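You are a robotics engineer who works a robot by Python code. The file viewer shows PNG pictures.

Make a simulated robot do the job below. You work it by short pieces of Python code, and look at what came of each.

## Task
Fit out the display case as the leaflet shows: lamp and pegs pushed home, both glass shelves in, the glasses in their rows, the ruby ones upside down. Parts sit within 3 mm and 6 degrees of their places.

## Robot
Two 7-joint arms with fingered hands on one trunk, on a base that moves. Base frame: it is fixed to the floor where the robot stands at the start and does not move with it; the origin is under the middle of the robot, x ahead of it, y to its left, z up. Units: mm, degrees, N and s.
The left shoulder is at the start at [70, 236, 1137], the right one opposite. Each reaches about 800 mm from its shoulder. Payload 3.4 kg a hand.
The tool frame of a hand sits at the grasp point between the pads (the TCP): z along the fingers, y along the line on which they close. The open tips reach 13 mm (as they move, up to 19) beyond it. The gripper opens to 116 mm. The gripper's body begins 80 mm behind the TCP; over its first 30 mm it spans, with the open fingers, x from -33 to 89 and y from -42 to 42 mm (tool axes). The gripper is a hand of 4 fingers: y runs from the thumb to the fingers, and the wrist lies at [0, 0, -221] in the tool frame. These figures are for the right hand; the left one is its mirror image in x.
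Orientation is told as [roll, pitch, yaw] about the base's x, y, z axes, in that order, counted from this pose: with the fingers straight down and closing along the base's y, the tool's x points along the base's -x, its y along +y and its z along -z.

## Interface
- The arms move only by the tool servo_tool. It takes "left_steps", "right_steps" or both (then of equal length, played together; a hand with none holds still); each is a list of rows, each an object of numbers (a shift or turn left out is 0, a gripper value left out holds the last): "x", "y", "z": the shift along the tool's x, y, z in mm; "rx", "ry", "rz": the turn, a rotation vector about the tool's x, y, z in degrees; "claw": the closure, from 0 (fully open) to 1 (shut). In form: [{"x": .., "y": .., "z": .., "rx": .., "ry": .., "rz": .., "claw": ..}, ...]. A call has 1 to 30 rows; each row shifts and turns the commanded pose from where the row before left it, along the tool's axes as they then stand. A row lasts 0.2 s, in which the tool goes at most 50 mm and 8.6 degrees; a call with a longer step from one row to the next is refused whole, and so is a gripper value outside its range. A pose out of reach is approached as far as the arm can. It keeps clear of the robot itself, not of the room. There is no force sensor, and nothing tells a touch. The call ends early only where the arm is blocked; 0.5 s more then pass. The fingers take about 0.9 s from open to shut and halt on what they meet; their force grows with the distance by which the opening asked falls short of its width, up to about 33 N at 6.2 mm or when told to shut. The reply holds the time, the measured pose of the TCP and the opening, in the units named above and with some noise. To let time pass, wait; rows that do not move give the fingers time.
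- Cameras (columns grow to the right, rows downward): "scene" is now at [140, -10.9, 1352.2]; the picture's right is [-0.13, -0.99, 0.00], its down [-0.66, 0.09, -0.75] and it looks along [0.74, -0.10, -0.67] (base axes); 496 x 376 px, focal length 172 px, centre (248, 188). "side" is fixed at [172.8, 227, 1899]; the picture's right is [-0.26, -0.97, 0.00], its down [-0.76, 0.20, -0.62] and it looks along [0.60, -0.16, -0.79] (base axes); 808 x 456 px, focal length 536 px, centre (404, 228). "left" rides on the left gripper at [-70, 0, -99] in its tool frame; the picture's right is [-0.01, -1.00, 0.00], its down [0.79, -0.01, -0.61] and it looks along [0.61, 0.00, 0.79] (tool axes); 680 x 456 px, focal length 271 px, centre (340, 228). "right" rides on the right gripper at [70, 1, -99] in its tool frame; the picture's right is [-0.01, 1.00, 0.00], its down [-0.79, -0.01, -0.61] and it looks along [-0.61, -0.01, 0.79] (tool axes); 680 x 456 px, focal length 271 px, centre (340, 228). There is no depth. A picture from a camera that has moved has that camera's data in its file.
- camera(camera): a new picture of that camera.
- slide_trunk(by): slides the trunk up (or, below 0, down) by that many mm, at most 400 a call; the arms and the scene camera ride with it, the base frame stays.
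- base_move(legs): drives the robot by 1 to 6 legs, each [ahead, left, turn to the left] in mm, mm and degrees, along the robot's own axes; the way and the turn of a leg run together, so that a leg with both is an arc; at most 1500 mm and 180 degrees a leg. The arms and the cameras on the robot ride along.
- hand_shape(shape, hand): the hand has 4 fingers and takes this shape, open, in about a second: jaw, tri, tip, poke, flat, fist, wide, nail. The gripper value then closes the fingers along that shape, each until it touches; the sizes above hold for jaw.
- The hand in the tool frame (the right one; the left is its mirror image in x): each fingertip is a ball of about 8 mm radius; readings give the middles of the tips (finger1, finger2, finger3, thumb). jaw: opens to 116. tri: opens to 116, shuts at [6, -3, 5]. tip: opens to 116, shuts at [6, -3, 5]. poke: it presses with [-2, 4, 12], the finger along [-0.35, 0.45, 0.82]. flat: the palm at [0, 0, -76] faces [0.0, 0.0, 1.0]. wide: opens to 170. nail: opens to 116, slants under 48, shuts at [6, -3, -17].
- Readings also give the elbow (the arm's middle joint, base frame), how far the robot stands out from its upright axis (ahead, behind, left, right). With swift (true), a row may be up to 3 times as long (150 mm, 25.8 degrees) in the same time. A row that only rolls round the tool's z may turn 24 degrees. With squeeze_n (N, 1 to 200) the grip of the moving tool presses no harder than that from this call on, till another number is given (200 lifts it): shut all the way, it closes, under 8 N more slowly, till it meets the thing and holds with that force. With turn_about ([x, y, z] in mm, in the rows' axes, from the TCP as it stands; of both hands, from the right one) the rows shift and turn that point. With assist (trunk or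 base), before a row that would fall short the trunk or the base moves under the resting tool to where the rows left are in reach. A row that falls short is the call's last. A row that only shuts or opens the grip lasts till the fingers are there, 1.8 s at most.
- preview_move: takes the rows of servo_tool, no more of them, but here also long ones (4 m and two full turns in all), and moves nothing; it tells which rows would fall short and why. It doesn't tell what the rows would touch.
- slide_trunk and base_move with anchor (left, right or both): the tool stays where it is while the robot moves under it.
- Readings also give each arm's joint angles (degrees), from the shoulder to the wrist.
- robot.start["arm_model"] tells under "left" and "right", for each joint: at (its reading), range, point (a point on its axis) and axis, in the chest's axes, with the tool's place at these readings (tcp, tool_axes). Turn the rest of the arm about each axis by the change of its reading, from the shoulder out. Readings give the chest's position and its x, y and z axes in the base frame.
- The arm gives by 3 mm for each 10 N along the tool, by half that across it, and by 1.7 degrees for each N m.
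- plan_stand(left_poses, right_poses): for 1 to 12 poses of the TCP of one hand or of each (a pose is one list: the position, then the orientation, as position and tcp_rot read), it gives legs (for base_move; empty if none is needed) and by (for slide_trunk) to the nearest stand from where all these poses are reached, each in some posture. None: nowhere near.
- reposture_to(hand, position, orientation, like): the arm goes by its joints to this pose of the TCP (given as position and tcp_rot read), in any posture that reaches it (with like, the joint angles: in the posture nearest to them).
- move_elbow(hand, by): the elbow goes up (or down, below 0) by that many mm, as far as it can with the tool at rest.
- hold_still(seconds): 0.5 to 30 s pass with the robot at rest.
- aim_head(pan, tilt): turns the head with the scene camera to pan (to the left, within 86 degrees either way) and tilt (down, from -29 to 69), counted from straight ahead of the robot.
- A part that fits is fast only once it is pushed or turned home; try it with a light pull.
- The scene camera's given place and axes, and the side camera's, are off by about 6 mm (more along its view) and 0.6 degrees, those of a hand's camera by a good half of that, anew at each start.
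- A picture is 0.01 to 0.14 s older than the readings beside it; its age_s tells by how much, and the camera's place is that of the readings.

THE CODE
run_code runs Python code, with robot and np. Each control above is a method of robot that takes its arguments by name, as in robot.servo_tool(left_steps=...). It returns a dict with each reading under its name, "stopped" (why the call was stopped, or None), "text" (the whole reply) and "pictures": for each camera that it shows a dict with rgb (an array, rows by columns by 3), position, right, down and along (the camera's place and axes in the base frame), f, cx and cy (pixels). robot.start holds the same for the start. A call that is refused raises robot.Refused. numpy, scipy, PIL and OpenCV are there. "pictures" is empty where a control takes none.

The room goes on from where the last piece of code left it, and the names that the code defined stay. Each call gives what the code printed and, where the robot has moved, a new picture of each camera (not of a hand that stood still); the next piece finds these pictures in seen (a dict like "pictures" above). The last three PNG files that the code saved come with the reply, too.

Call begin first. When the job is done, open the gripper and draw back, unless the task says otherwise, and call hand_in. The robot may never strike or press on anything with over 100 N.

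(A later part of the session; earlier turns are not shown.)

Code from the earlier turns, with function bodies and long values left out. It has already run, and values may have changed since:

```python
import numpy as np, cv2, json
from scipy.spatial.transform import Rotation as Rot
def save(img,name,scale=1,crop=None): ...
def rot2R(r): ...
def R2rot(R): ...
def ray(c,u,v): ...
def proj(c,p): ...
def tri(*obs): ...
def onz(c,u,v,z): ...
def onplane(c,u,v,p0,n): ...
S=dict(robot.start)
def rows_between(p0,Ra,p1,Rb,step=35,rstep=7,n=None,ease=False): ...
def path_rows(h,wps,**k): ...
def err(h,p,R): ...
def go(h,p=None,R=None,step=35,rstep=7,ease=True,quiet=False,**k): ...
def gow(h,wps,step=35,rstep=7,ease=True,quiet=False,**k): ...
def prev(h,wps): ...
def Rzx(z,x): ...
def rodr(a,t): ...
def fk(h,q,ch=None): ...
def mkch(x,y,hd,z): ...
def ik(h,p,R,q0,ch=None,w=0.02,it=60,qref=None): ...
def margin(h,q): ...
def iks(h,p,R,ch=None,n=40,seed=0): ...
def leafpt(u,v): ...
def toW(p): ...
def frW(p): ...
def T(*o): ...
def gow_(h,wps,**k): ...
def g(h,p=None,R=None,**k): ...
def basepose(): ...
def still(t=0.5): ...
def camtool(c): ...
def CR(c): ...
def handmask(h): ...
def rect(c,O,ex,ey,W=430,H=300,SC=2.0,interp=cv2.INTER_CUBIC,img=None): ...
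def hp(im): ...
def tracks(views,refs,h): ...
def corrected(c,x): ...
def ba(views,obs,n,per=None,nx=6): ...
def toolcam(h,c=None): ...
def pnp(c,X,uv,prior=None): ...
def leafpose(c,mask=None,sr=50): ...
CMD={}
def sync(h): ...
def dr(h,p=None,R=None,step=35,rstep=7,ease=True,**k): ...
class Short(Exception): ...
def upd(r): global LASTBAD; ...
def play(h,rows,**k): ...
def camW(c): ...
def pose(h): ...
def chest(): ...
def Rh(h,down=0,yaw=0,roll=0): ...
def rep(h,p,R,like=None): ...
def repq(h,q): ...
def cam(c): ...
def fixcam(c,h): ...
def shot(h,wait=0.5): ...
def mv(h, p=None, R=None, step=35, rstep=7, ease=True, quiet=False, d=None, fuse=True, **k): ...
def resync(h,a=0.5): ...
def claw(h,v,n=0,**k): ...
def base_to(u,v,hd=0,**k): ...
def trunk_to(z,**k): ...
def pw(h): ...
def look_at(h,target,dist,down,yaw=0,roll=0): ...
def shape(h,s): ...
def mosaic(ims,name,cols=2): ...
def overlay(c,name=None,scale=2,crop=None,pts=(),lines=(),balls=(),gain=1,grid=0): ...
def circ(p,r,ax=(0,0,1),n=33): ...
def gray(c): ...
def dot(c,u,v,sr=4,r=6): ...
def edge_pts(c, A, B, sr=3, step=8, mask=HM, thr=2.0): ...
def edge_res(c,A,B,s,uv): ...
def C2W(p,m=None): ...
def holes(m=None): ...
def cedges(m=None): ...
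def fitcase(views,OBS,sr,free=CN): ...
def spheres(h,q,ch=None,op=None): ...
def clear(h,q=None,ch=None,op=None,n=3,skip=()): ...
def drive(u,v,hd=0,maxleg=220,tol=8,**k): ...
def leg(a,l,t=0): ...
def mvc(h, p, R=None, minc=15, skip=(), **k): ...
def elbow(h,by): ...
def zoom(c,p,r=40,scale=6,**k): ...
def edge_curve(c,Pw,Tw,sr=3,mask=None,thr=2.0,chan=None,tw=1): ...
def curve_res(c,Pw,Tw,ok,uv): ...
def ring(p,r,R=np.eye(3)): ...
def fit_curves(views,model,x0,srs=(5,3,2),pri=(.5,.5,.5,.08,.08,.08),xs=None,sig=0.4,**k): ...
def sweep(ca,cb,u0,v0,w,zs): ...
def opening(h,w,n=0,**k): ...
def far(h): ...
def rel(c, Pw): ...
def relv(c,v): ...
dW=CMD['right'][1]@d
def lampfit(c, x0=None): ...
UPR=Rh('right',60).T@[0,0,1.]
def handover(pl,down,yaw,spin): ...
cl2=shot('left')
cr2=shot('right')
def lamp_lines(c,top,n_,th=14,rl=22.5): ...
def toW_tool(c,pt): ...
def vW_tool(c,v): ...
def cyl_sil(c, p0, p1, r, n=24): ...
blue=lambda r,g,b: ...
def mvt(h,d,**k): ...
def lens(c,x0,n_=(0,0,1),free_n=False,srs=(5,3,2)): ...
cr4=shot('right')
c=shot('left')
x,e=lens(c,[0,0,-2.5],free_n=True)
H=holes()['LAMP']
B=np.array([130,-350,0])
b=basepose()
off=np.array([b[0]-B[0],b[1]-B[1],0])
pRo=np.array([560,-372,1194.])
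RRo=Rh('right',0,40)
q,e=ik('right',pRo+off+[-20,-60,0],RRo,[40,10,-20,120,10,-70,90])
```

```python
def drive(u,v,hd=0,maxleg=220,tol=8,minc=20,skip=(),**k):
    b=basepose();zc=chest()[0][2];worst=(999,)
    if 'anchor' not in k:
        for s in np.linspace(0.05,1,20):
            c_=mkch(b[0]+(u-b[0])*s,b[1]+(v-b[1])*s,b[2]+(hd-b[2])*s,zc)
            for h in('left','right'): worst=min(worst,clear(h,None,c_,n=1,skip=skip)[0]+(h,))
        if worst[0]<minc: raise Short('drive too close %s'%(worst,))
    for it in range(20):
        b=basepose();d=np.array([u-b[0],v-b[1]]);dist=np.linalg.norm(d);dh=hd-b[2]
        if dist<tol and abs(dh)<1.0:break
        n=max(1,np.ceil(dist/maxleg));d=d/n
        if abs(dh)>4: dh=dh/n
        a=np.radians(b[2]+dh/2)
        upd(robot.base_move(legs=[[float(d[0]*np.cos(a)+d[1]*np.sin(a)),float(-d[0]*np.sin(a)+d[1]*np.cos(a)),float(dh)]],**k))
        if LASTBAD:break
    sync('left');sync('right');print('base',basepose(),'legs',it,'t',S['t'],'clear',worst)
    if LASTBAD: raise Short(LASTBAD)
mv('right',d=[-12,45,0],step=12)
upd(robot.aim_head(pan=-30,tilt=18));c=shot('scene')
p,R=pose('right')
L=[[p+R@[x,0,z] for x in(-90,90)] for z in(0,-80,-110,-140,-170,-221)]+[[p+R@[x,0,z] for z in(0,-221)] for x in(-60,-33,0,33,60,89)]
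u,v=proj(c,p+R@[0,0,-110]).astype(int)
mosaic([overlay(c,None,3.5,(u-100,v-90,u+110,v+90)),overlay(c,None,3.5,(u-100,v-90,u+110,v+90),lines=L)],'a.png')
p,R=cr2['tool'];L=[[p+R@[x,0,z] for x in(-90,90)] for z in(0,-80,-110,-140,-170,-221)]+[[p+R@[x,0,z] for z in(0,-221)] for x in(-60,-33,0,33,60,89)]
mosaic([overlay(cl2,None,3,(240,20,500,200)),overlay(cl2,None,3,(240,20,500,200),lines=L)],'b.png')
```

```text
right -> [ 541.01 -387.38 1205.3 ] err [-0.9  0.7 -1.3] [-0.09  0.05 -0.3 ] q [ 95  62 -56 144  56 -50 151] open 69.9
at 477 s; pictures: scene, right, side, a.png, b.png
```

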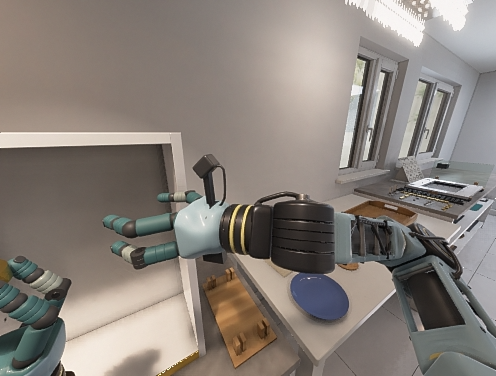

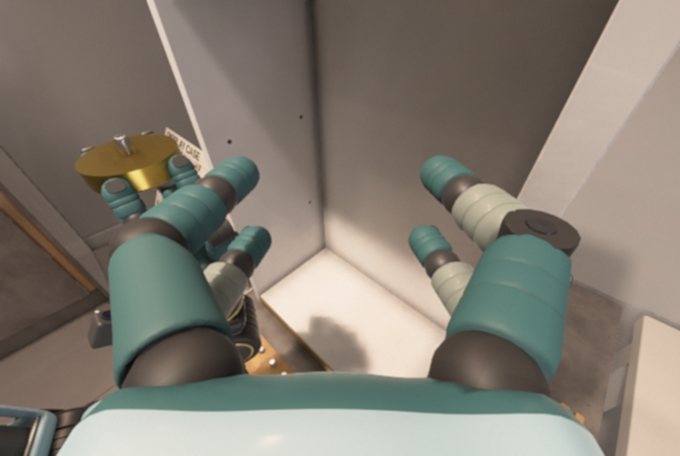

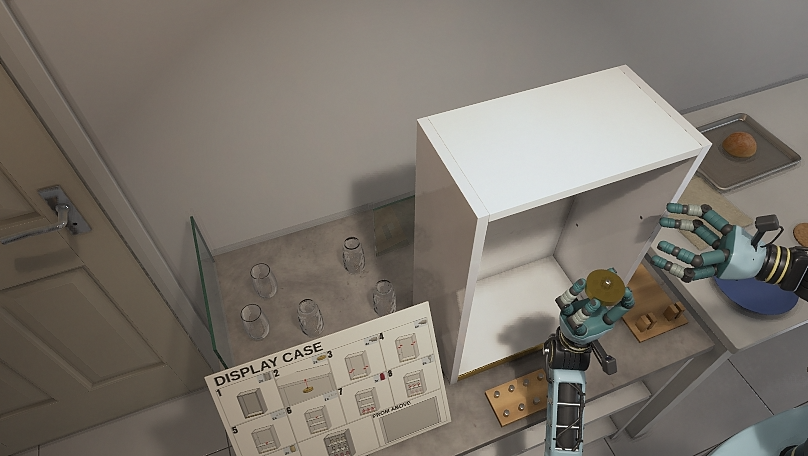

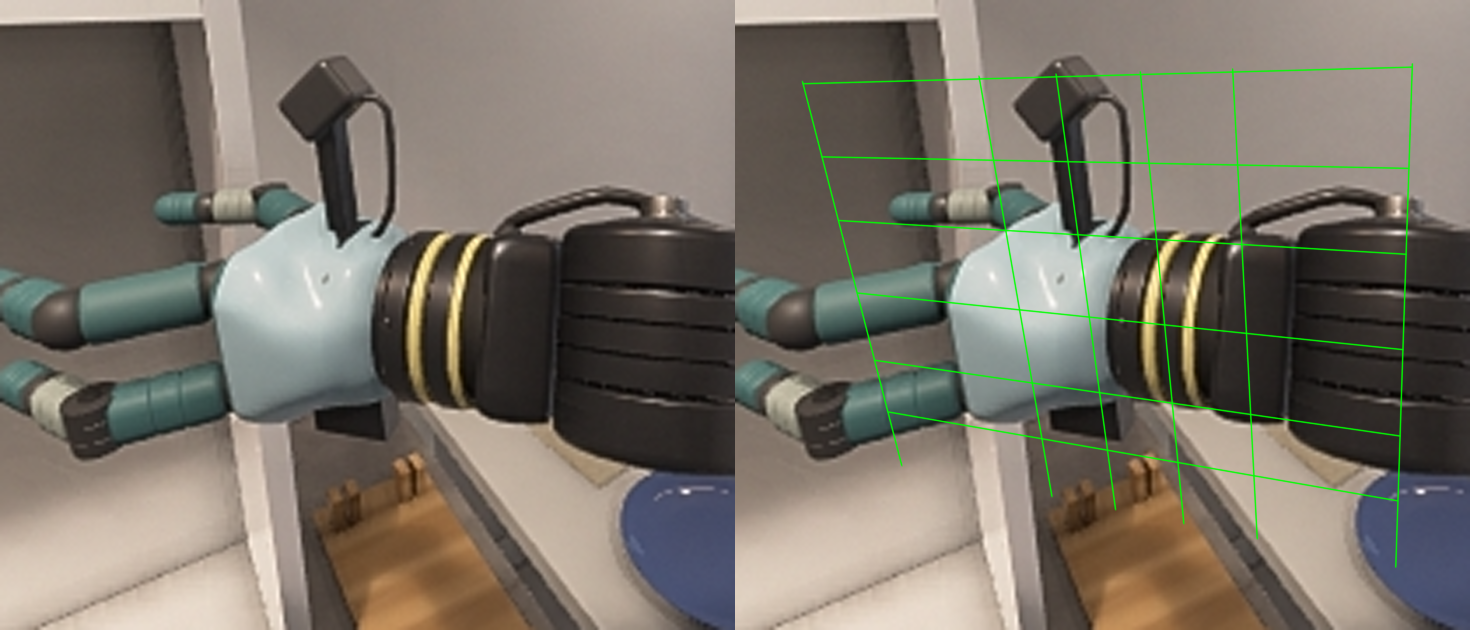

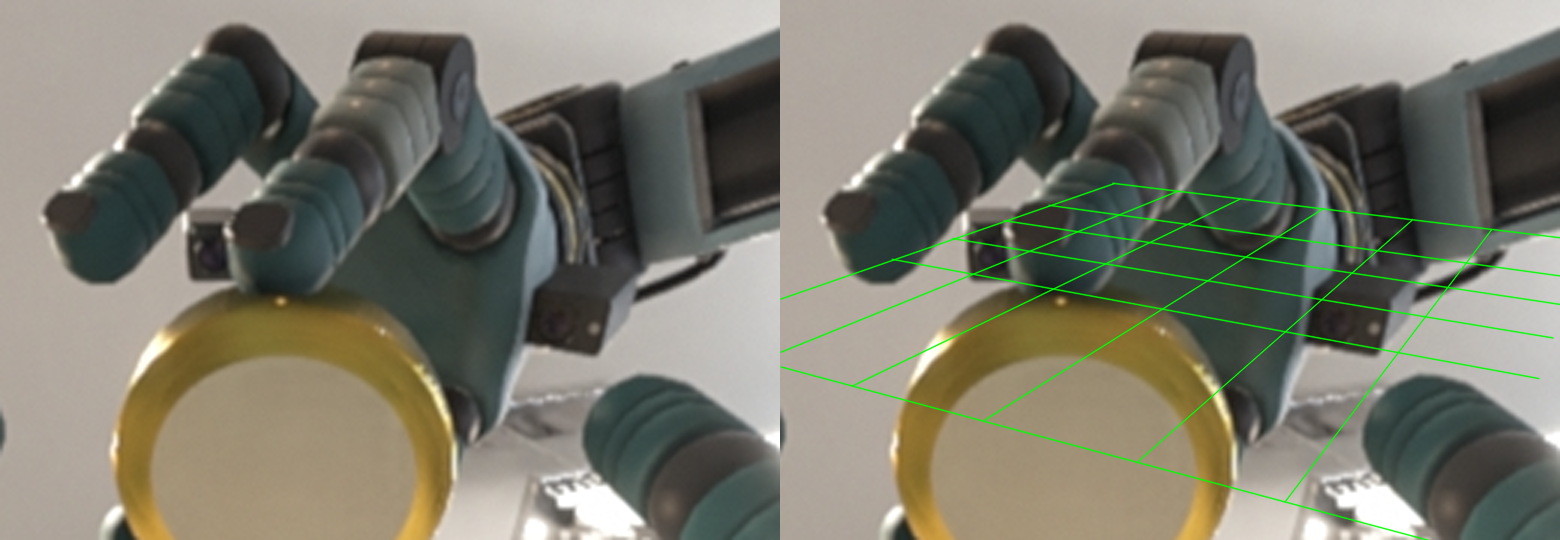

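```python
_sph=spheres
def spheres(h,q,ch=None,op=None):
    o=_sph(h,q,ch,op);p,R,_,_=fk(h,q,ch);sx=-1 if h=='left' else 1
    return o+[('box',p+R@[-sx*45,0,-105],17),('cam',p+R@[sx*76,0,-110],22)]
upd(robot.aim_head(pan=8,tilt=5))
xl,e=lens(shot('left'),[-0.5,0,-2.9],free_n=True);print(xl*[1,1,1,57.3,57.3])
nl_=np.array([xl[3],xl[4],1.]);nl_/=np.linalg.norm(nl_)
PIN=xl[:3]+nl_*27.5
R=Rh('left',-90);R=Rot.align_vectors([[0,0,1]],[R@nl_])[0].as_matrix()@R
H=holes()['LAMP']
mvc('left',H-[40,0,85]-R@PIN,R,step=25)
ca=shot('left')
mvc('left',H-[0,0,85]-R@PIN,R,step=20)
cb=shot('left');cr=shot('right')
mosaic([overlay(k,None,1,lines=cedges(),pts=holes().values()) for k in(ca,cb,cr)],'a.png')
```

```text
[-0.33 -0.51 -2.59 -0.11 -0.39]
left -> [ 649.13 -259.01 1200.41] err [-0.9  1.1  0.4] [-0.22 -0.41 -0.3 ] q [ 36  -7 -18  80   7  65  68] open 40.7
   clear [(66, 'elbow', 'block'), (76, 'elbow', 'table'), (93, 'wrist', 'caseK')] elbow [ 377. -156.  875.]
left -> [ 689.13 -259.01 1200.41] err [-0.8  0.  -2.1] [-0.22 -0.41 -0.3 ] q [ 45  -8 -17  65   7  71  70] open 40.7
   clear [(54, 'wrist', 'caseK'), (76, 'elbow', 'block'), (95, 'elbow', 'table')] elbow [ 408. -161.  900.]
at 484 s; pictures: scene, left, side, a.png
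```

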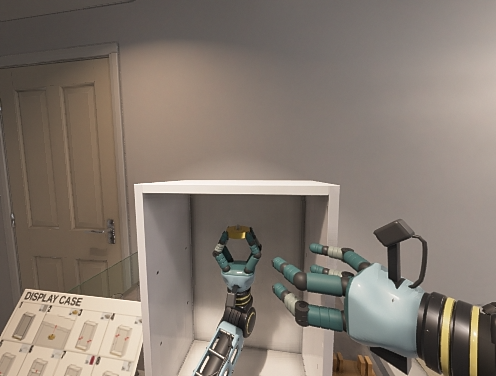

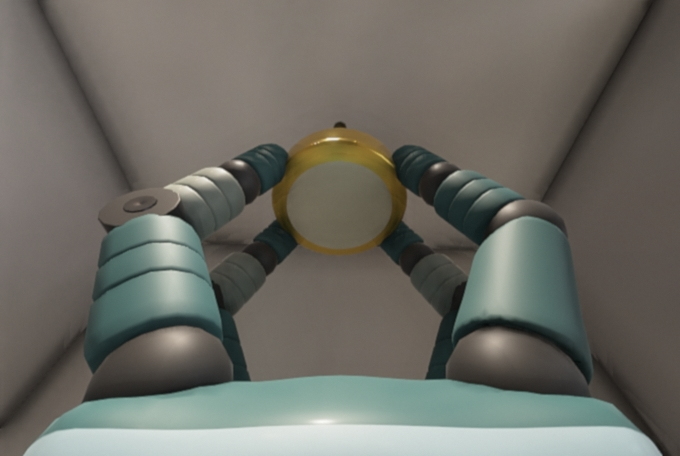

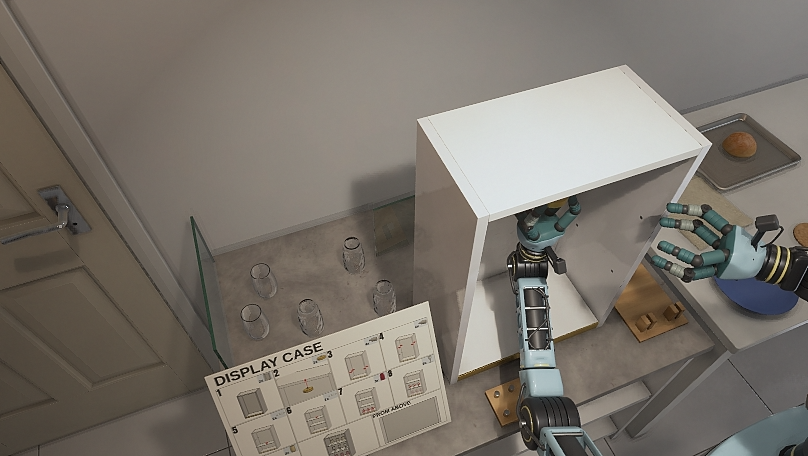

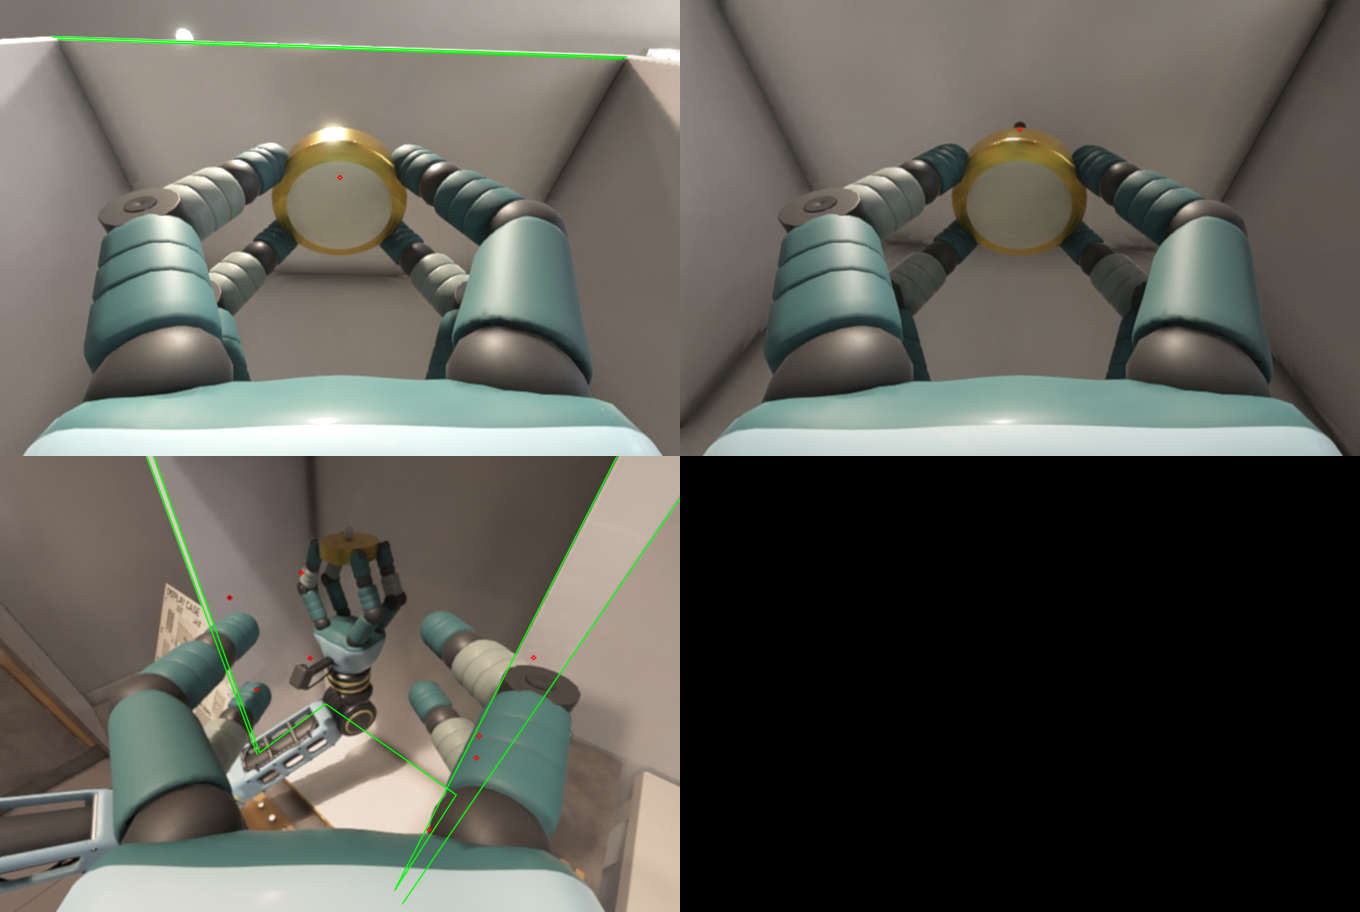

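```python
mvc('right',[575,-348,1215],Rh('right',-20,38),step=15)
R=CMD['left'][1]
def hole_in_tool(c,name,n):
    Hh=holes()[name];uv,mx,ar=dot(c,*proj(c,Hh),sr=6,r=9);Pm=onplane(c,*uv,Hh,np.array(n,float));return rel(c,Pm),Pm-Hh,mx
mvc('left',H-[-36,0,25]-R@PIN,R,step=15,minc=5)
c=shot('left');ht,dH,mx=hole_in_tool(c,'LAMP',[0,0,1]);xl2,e=lens(c,xl[:3],free_n=True);print('hole in tool',ht,dH,mx,'lens',xl2*[1,1,1,57.3,57.3])
xl3,e=lens(c,xl[:3],n_=relv(c,[0,0,1]));print(xl3)
PIN=xl3+relv(c,[0,0,1])*27.5;dW=R@(ht-PIN);print('to go',dW)
cA=c
mv('left',d=[dW[0],dW[1],dW[2]-14],step=8)
cr=shot('right');c=shot('left')
overlay(cr,'a.png',6,[*(proj(cr,H).astype(int)-[70,35]),*(proj(cr,H).astype(int)+[70,75])],pts=[H],grid=10);
```

```text
Traceback (most recent call last):
  File "code59", line 2, in <module>
    mvc('right',[575,-348,1215],Rh('right',-20,38),step=15)
    ~~~^^^^^^^^^^^^^^^^^^^^^^^^^^^^^^^^^^^^^^^^^^^^^^^^^^^^
  File "code39", line 8, in mvc
    if e>3: raise Short('my model: out of reach at %.1f q %s'%(s,q.round()))
            ^^^^^^^^^^^^^^^^^^^^^^^^^^^^^^^^^^^^^^^^^^^^^^^^^^^^^^^^^^^^^^^^
Short: my model: out of reach at 0.1 q [ 96.  61. -59. 143.  52. -49. 153.]
at 484 s; pictures: none, as the robot has not moved
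```

```python
mv('right',[578,-345,1215],step=15)
mvc('right',None,Rh('right',-20,38),step=15)
R=CMD['left'][1]
def hole_in_tool(c,name,n):
    Hh=holes()[name];uv,mx,ar=dot(c,*proj(c,Hh),sr=6,r=9);Pm=onplane(c,*uv,Hh,np.array(n,float));return rel(c,Pm),Pm-Hh,mx
mvc('left',H-[-36,0,25]-R@PIN,R,step=15,minc=5)
c=shot('left');ht,dH,mx=hole_in_tool(c,'LAMP',[0,0,1]);xl2,e=lens(c,xl[:3],free_n=True);print('hole in tool',ht,dH,mx,'lens',xl2*[1,1,1,57.3,57.3])
xl3,e=lens(c,xl[:3],n_=relv(c,[0,0,1]));print(xl3)
PIN=xl3+relv(c,[0,0,1])*27.5;dW=R@(ht-PIN);print('to go',dW)
cA=c
mv('left',d=[dW[0],dW[1],dW[2]-14],step=8)
cr=shot('right');c=shot('left')
overlay(cr,'a.png',6,[*(proj(cr,H).astype(int)-[70,35]),*(proj(cr,H).astype(int)+[70,75])],pts=[H],grid=10);
overlay(cA,'b.png',2,pts=[H]);
```

```text
right -> [ 578. -345. 1215.] err [ 0.5  0.3 -1. ] [-0.15  0.13 -0.2 ] q [ 97  48 -62 134  49 -53 152] open 69.9
right -> [ 578. -345. 1215.] err [ 0.4  0.  -1. ] [-0.03 -0.02 -0.31] q [ 66  39 -53 141  -2 -54 160] open 69.9
   clear [(27, 'finger', 'caseR'), (68, 'tip', 'caseT'), (161, 'elbow', 'rack')] elbow [ 414. -740.  999.]
left -> [ 725.13 -259.01 1260.41] err [ 1.   1.  -0.1] [-0.32 -0.31 -0.3 ] q [ 59 -10 -14  52   8  70  72] open 40.7
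   clear [(18, 'wrist', 'caseK'), (35, 'tip', 'caseT'), (87, 'fore', 'caseL')] elbow [ 441. -170.  958.]
hole in tool [-37.52  -1.67  49.93] [-2.18 -0.27  0.  ] 0.7614815924031162 lens [-0.34 -0.5  -2.75 -0.96 -0.3 ]
[-0.03 -0.5  -2.19]
to go [-37.52  -0.73  24.7 ]
left -> [ 687.62 -259.75 1271.11] err [0.4 0.4 0.6] [-0.31 -0.21 -0.3 ] q [ 50  -9 -16  70   8  60  70] open 40.7
at 495 s; pictures: scene, right, left, side, a.png, b.png
```

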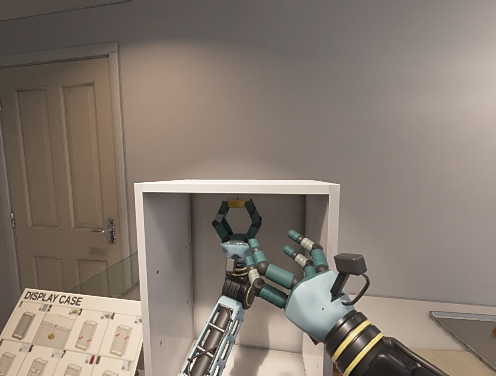

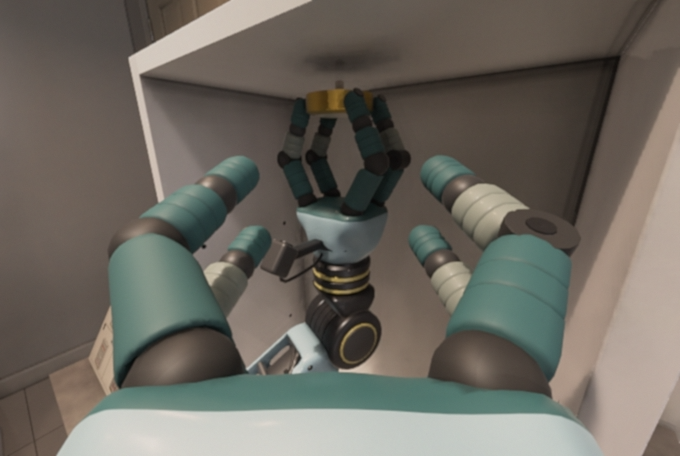

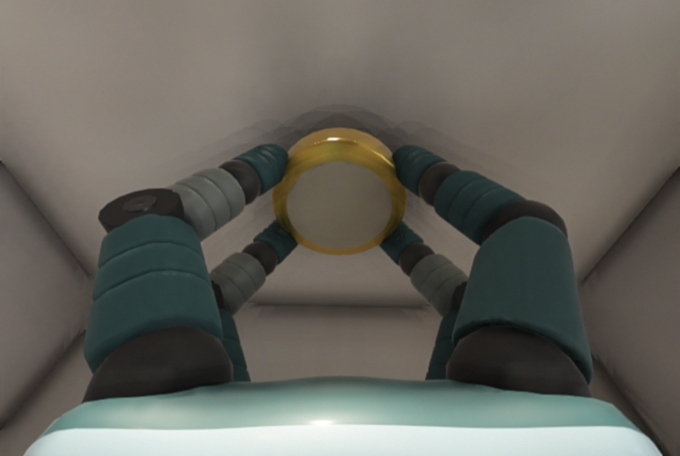

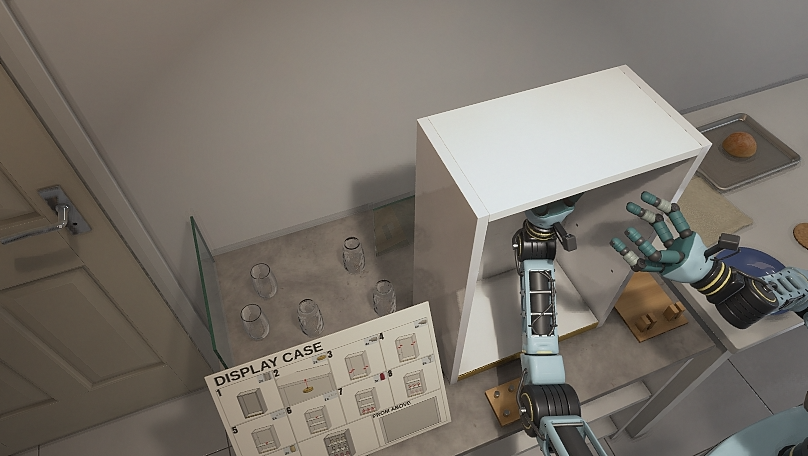

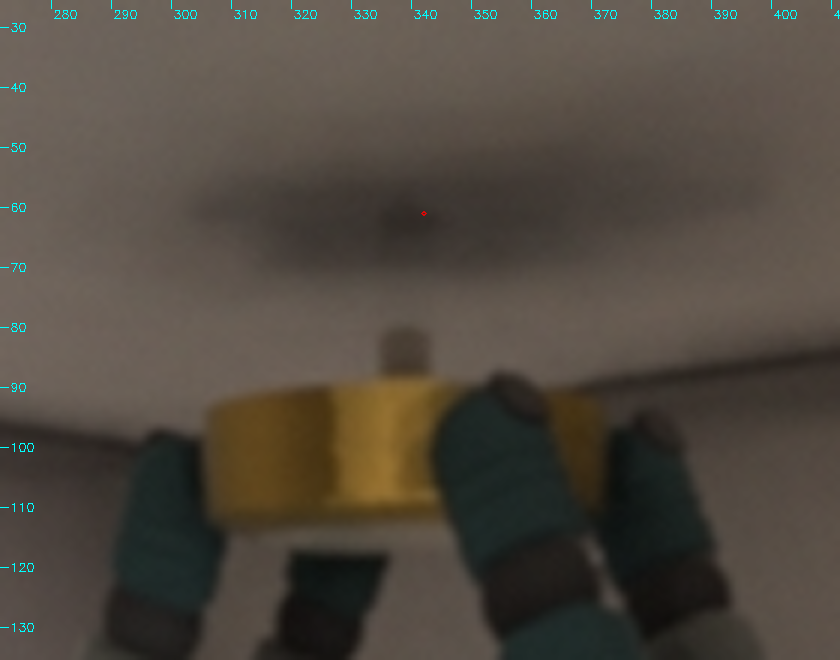

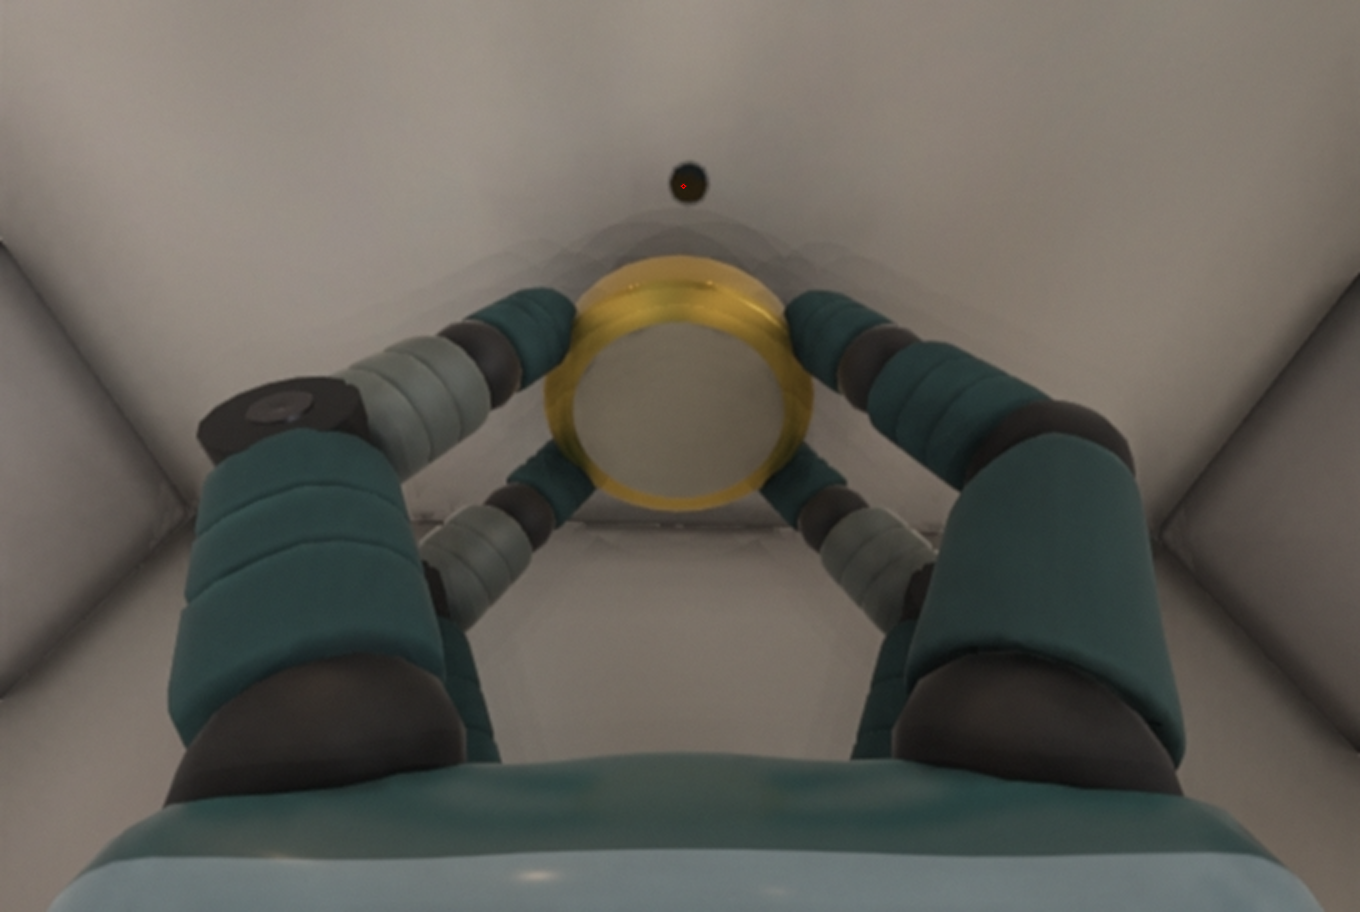

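```python
ims=[]
def obs_crop():
    cr=shot('right');return overlay(cr,None,7,(295,45,385,125),grid=10,gain=2)
ims.append(obs_crop())
for dz in(11,4,4):
    mv('left',d=[0,0,dz],step=2);ims.append(obs_crop());print(lens(shot('left',0),xl3,free_n=True)[0]*[1,1,1,57.3,57.3])
mosaic(ims,'a.png')
```

```text
left -> [ 687.62 -259.75 1282.11] err [-2.3  1.  -0.4] [-0.31 -0.21 -0.3 ] q [ 51  -9 -15  70   8  59  69] open 40.7
[-0.39 -0.49 -2.77 -0.73 -0.32]
left -> [ 687.62 -259.75 1286.11] err [-1.1  1.  -0.3] [-0.31 -0.21 -0.3 ] q [ 52  -9 -15  70   8  59  69] open 40.7
[-0.39 -0.48 -2.79 -0.8  -0.4 ]
left -> [ 687.62 -259.75 1290.11] err [ 1.5 -0.6 -2.7] [-0.31  0.09 -0.2 ] q [ 52 -10 -15  70   8  58  69] open 40.7
[-0.3  -0.47 -2.66 -0.39 -0.32]
at 502 s; pictures: scene, left, side, a.png
```

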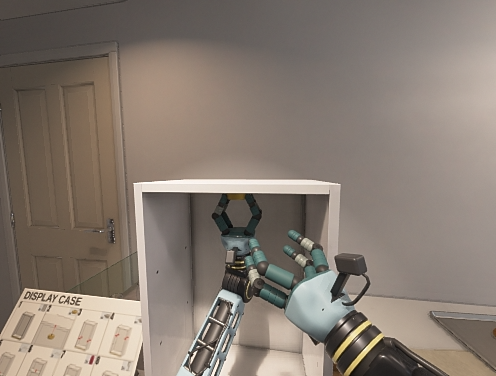

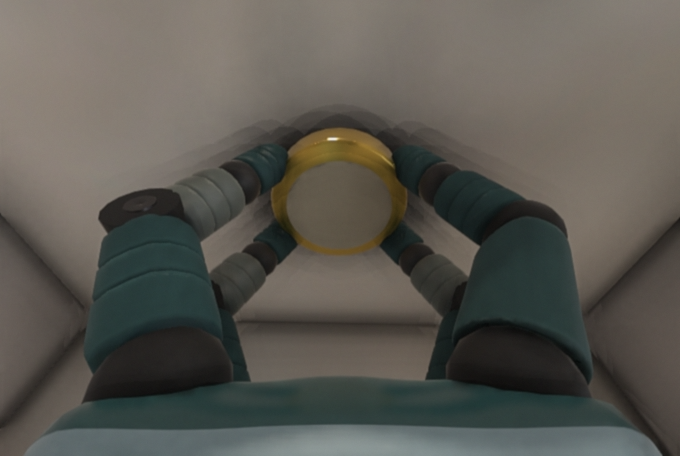

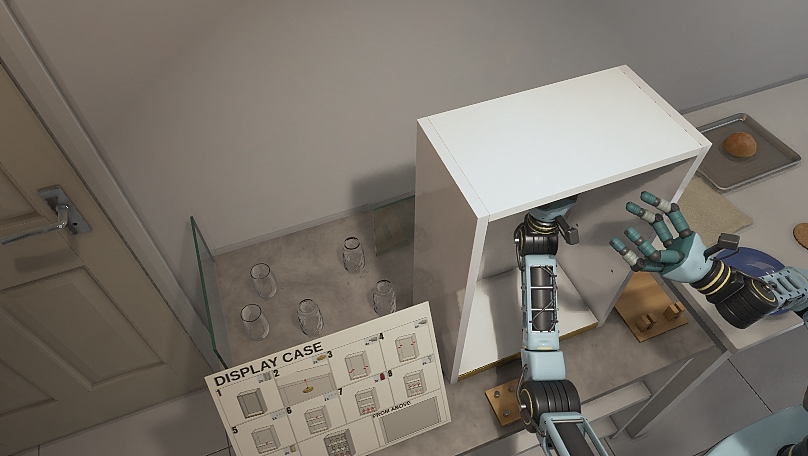

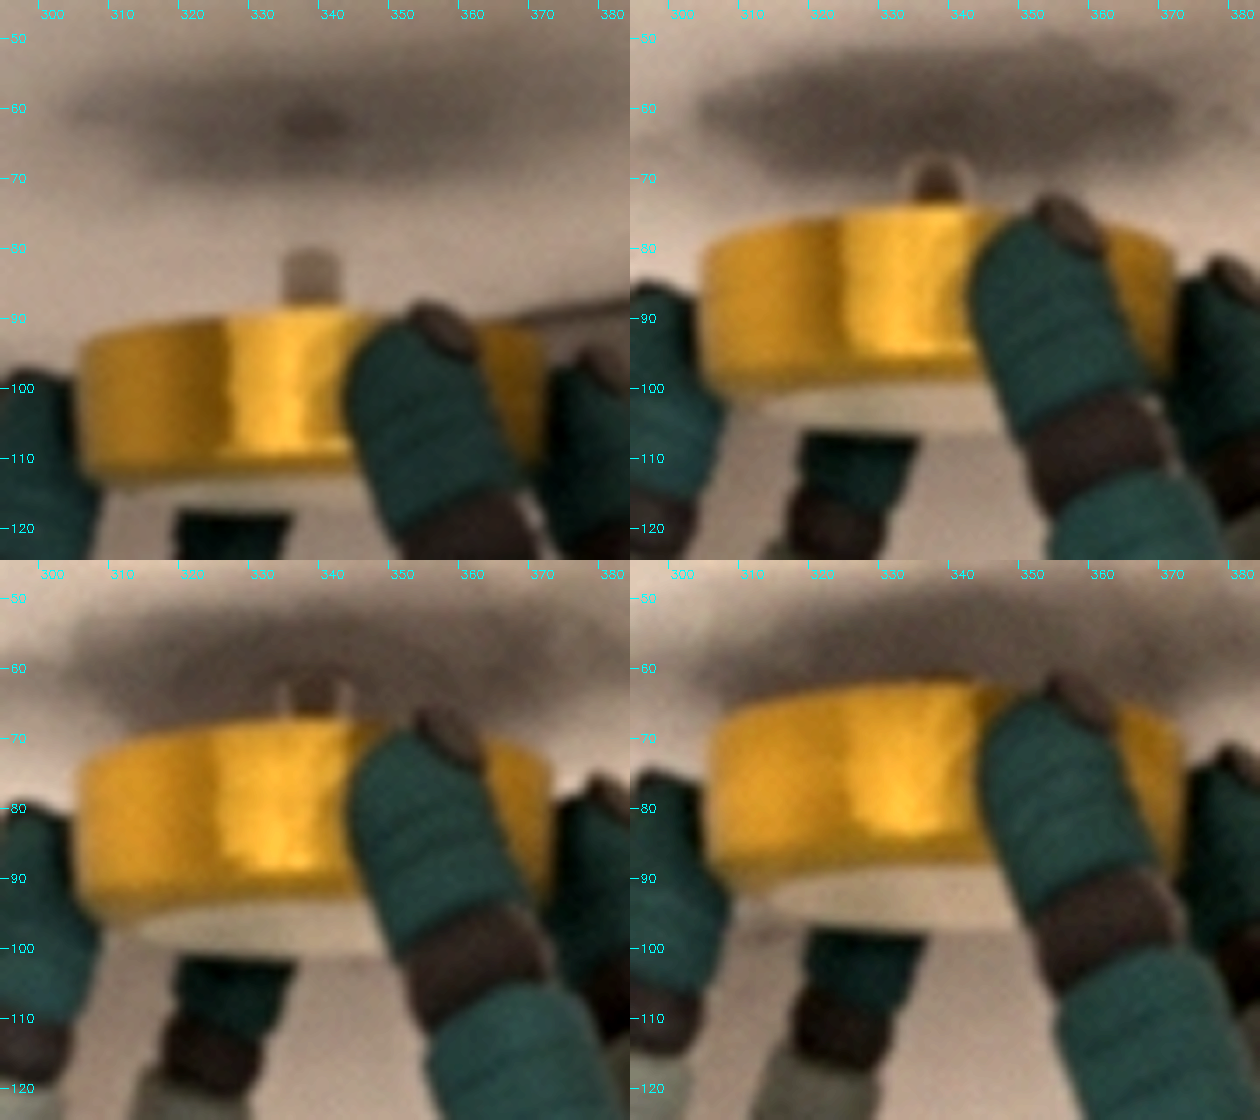

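```python
cr0=shot('right')
def shift(a,b,box,sr=12):
    x0,y0,x1,y1=box;A=cv2.resize(a['rgb'][y0:y1,x0:x1],None,fx=4,fy=4,interpolation=cv2.INTER_CUBIC);B=cv2.resize(b['rgb'][y0-sr:y1+sr,x0-sr:x1+sr],None,fx=4,fy=4,interpolation=cv2.INTER_CUBIC)
    s=cv2.matchTemplate(B,A,cv2.TM_CCOEFF_NORMED);_,mx,_,(i,j)=cv2.minMaxLoc(s);return np.array([i/4-sr,j/4-sr]),round(mx,2)
w=cr0['position']-H;w[2]=0;w/=np.linalg.norm(w)
print('flush near edge row',proj(cr0,H+w*28.6)[1]-proj(cr0,H)[1]+61.5)
ims=[]
for dz in(2.5,2.5,2.5,2):
    mv('left',d=[0,0,dz],step=1.3,ease=False);cr=shot('right');print('   lamp moved px',shift(cr0,cr,(305,75,345,100)),'hand',shift(cr0,cr,(300,170,380,230)),lens(shot('left',0),xl3,free_n=True)[0]*[1,1,1,57.3,57.3])
    ims.append(overlay(cr,None,7,(295,35,385,115),grid=10,gain=2))
mosaic(ims,'a.png')
```

```text
flush near edge row 50.42334699818258
left -> [ 687.62 -259.75 1292.61] err [ 2.1  0.2 -0.6] [-0.41  0.09 -0.2 ] q [ 52 -10 -15  70   8  58  69] open 40.7
   lamp moved px (array([ 0.5 , -3.75]), 0.95) hand (array([ 0.5, -3. ]), 0.99) [-0.32 -0.43 -2.75 -0.55 -0.33]
left -> [ 687.62 -259.75 1295.11] err [ 1.   0.9 -1.6] [-0.31  0.09 -0.2 ] q [ 53 -10 -15  70   8  57  69] open 40.7
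   lamp moved px (array([-0.25, -6.75]), 0.88) hand (array([-0.25, -5.75]), 0.98) [-0.29 -0.47 -2.68 -0.44 -0.27]
left -> [ 687.62 -259.75 1297.61] err [ 1.9  0.8 -1.9] [-0.31  0.09 -0.2 ] q [ 53 -10 -15  70   8  57  69] open 40.7
   lamp moved px (array([-0.75, -9.5 ]), 0.78) hand (array([-0.5 , -8.25]), 0.96) [-0.27 -0.46 -2.65 -0.46 -0.39]
left -> [ 687.62 -259.75 1299.61] err [ 1.9  0.8 -3.8] [-0.21  0.09 -0.2 ] q [ 53 -10 -15  70   8  57  69] open 40.7
   lamp moved px (array([-0.75, -9.75]), 0.77) hand (array([-0.5, -8.5]), 0.96) [-0.27 -0.49 -2.77 -0.48 -0.27]
at 508 s; pictures: scene, left, side, a.png
```

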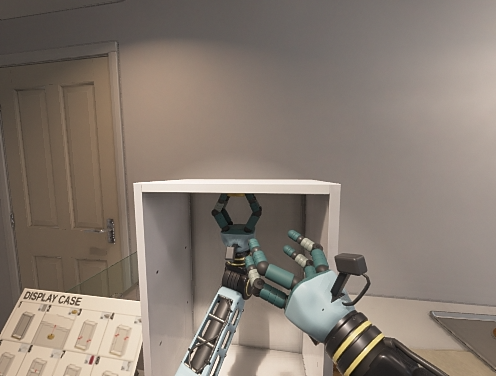

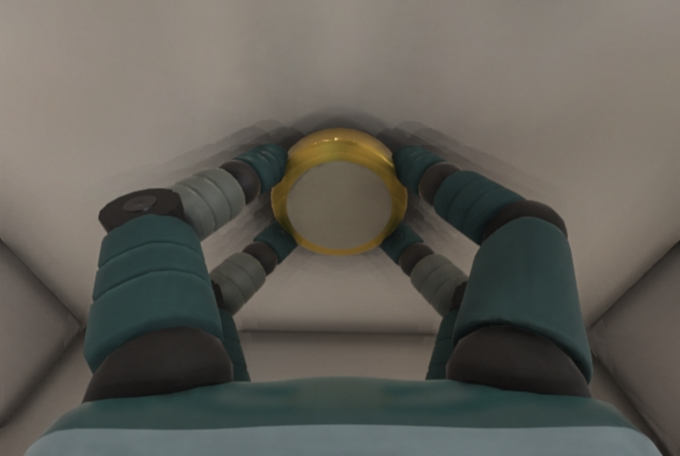

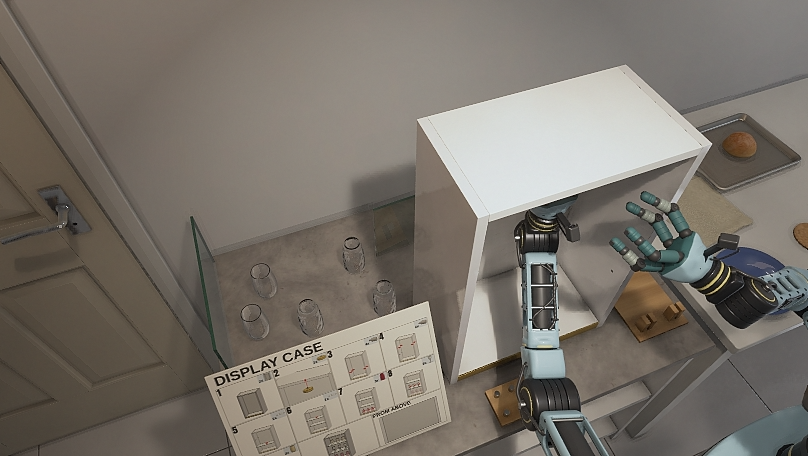

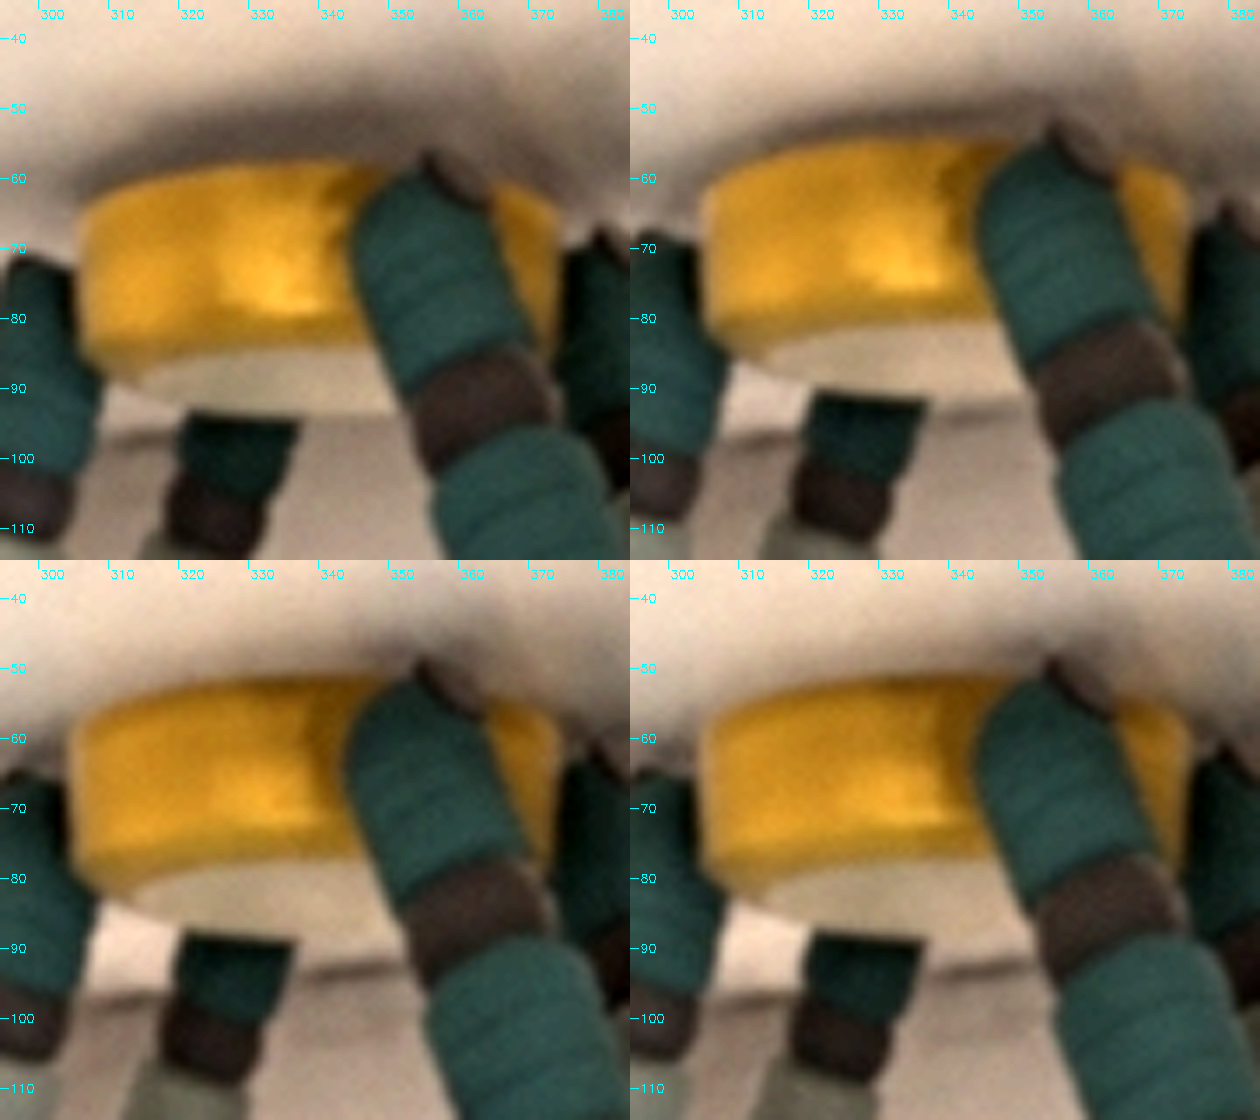

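```python
for dz in(2,2,-4,-2.5,-2,-1.5):
    mv('left',d=[0,0,dz],step=1.3,ease=False,quiet=True);cr=shot('right');print(round(CMD['left'][0][2],1),'err',err('left',*CMD['left'])[0],'lamp px',shift(cr0,cr,(305,75,345,100),14),'hand',shift(cr0,cr,(300,170,380,230)),lens(shot('left',0),xl3)[0])
overlay(cr,'a.png',7,(295,35,385,115),grid=10,gain=2);
```

```text
1301.6 err [ 1.9  0.8 -5.7] lamp px (array([-0.75, -9.75]), 0.78) hand (array([-0.75, -8.75]), 0.96) [-0.16 -0.51 -2.62]
1303.6 err [ 1.9  0.8 -7.6] lamp px (array([ -1., -10.]), 0.79) hand (array([-0.75, -8.75]), 0.96) [-0.17 -0.52 -2.7 ]
1299.6 err [ 1.9  0.8 -3.8] lamp px (array([ -1., -10.]), 0.79) hand (array([-0.75, -8.75]), 0.96) [-0.15 -0.5  -2.55]
1297.1 err [ 1.9  0.8 -1.4] lamp px (array([ -1., -10.]), 0.78) hand (array([-0.5, -8.5]), 0.96) [-0.15 -0.5  -2.52]
1295.1 err [2.1 0.8 0.2] lamp px (array([-0.75, -9.25]), 0.81) hand (array([-0.5, -8. ]), 0.96) [-0.11 -0.49 -2.35]
1293.6 err [2.1 0.8 1.6] lamp px (array([-0.75, -9.25]), 0.82) hand (array([-0.5, -8. ]), 0.96) [-0.11 -0.49 -2.31]
at 518 s; pictures: scene, side, a.png
```

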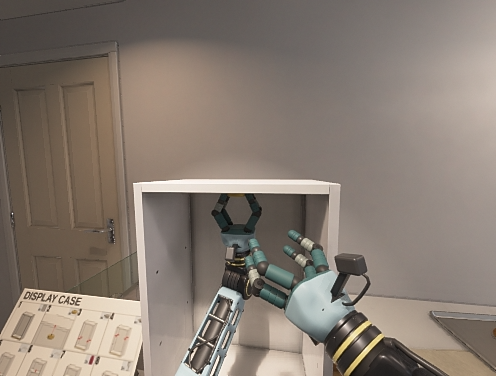

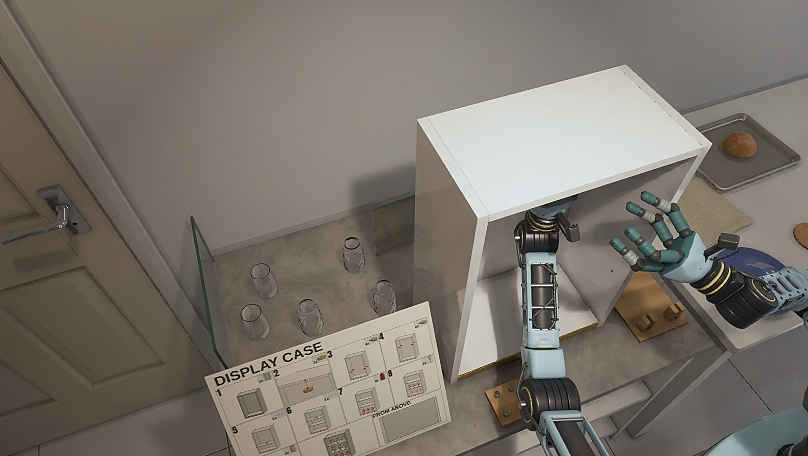

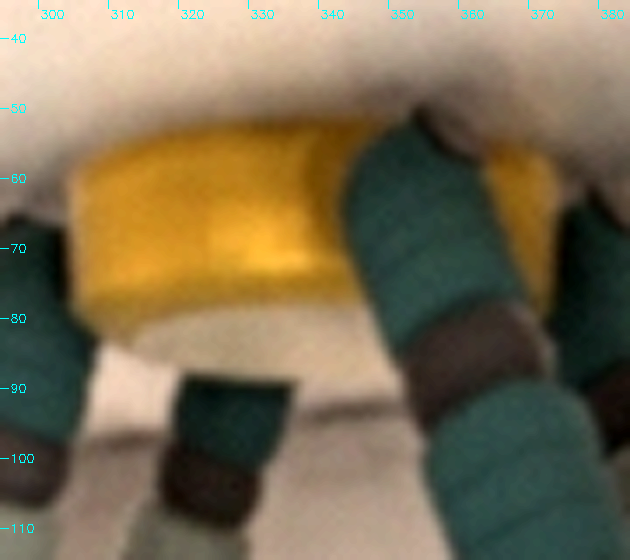

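```python
mv('left',d=[0,0,7],step=1.5,ease=False);mv('left',d=[0,0,-5],step=1.5,ease=False)
opening('left',54);cr=shot('right',1.0);print(shift(cr0,cr,(305,75,345,100),14),lens(shot('left',0),xl3)[0])
mv('left',d=[0,0,-8],step=3);cr=shot('right',1.0);print(shift(cr0,cr,(305,75,345,100),14))
overlay(cr,'a.png',7,(295,35,385,115),grid=10,gain=2);
```

```text
left -> [ 687.62 -259.75 1300.61] err [ 2.1  0.8 -5. ] [-0.21  0.09 -0.4 ] q [ 53 -10 -15  71   8  57  69] open 40.8
left -> [ 687.62 -259.75 1295.61] err [ 2.1  0.8 -0.3] [-0.21 -0.01 -0.4 ] q [ 53 -10 -15  70   8  57  69] open 40.7
left opening 55.2 [[-18.9, 34.7, 3.4], [19.1, 36.1, 5.4], [19.1, -36.1, 4.2], [-18.7, -35.2, 3.2]]
(array([-6.  , -8.75]), 0.63) [ 1.58 -0.32 -1.26]
left -> [ 687.62 -259.75 1287.61] err [-0.9 -0.2  1. ] [-0.21 -0.11 -0.4 ] q [ 52  -9 -15  70   8  58  69] open 54.4
(array([-6.25, -7.75]), 0.56)
at 526 s; pictures: scene, left, side, a.png
```

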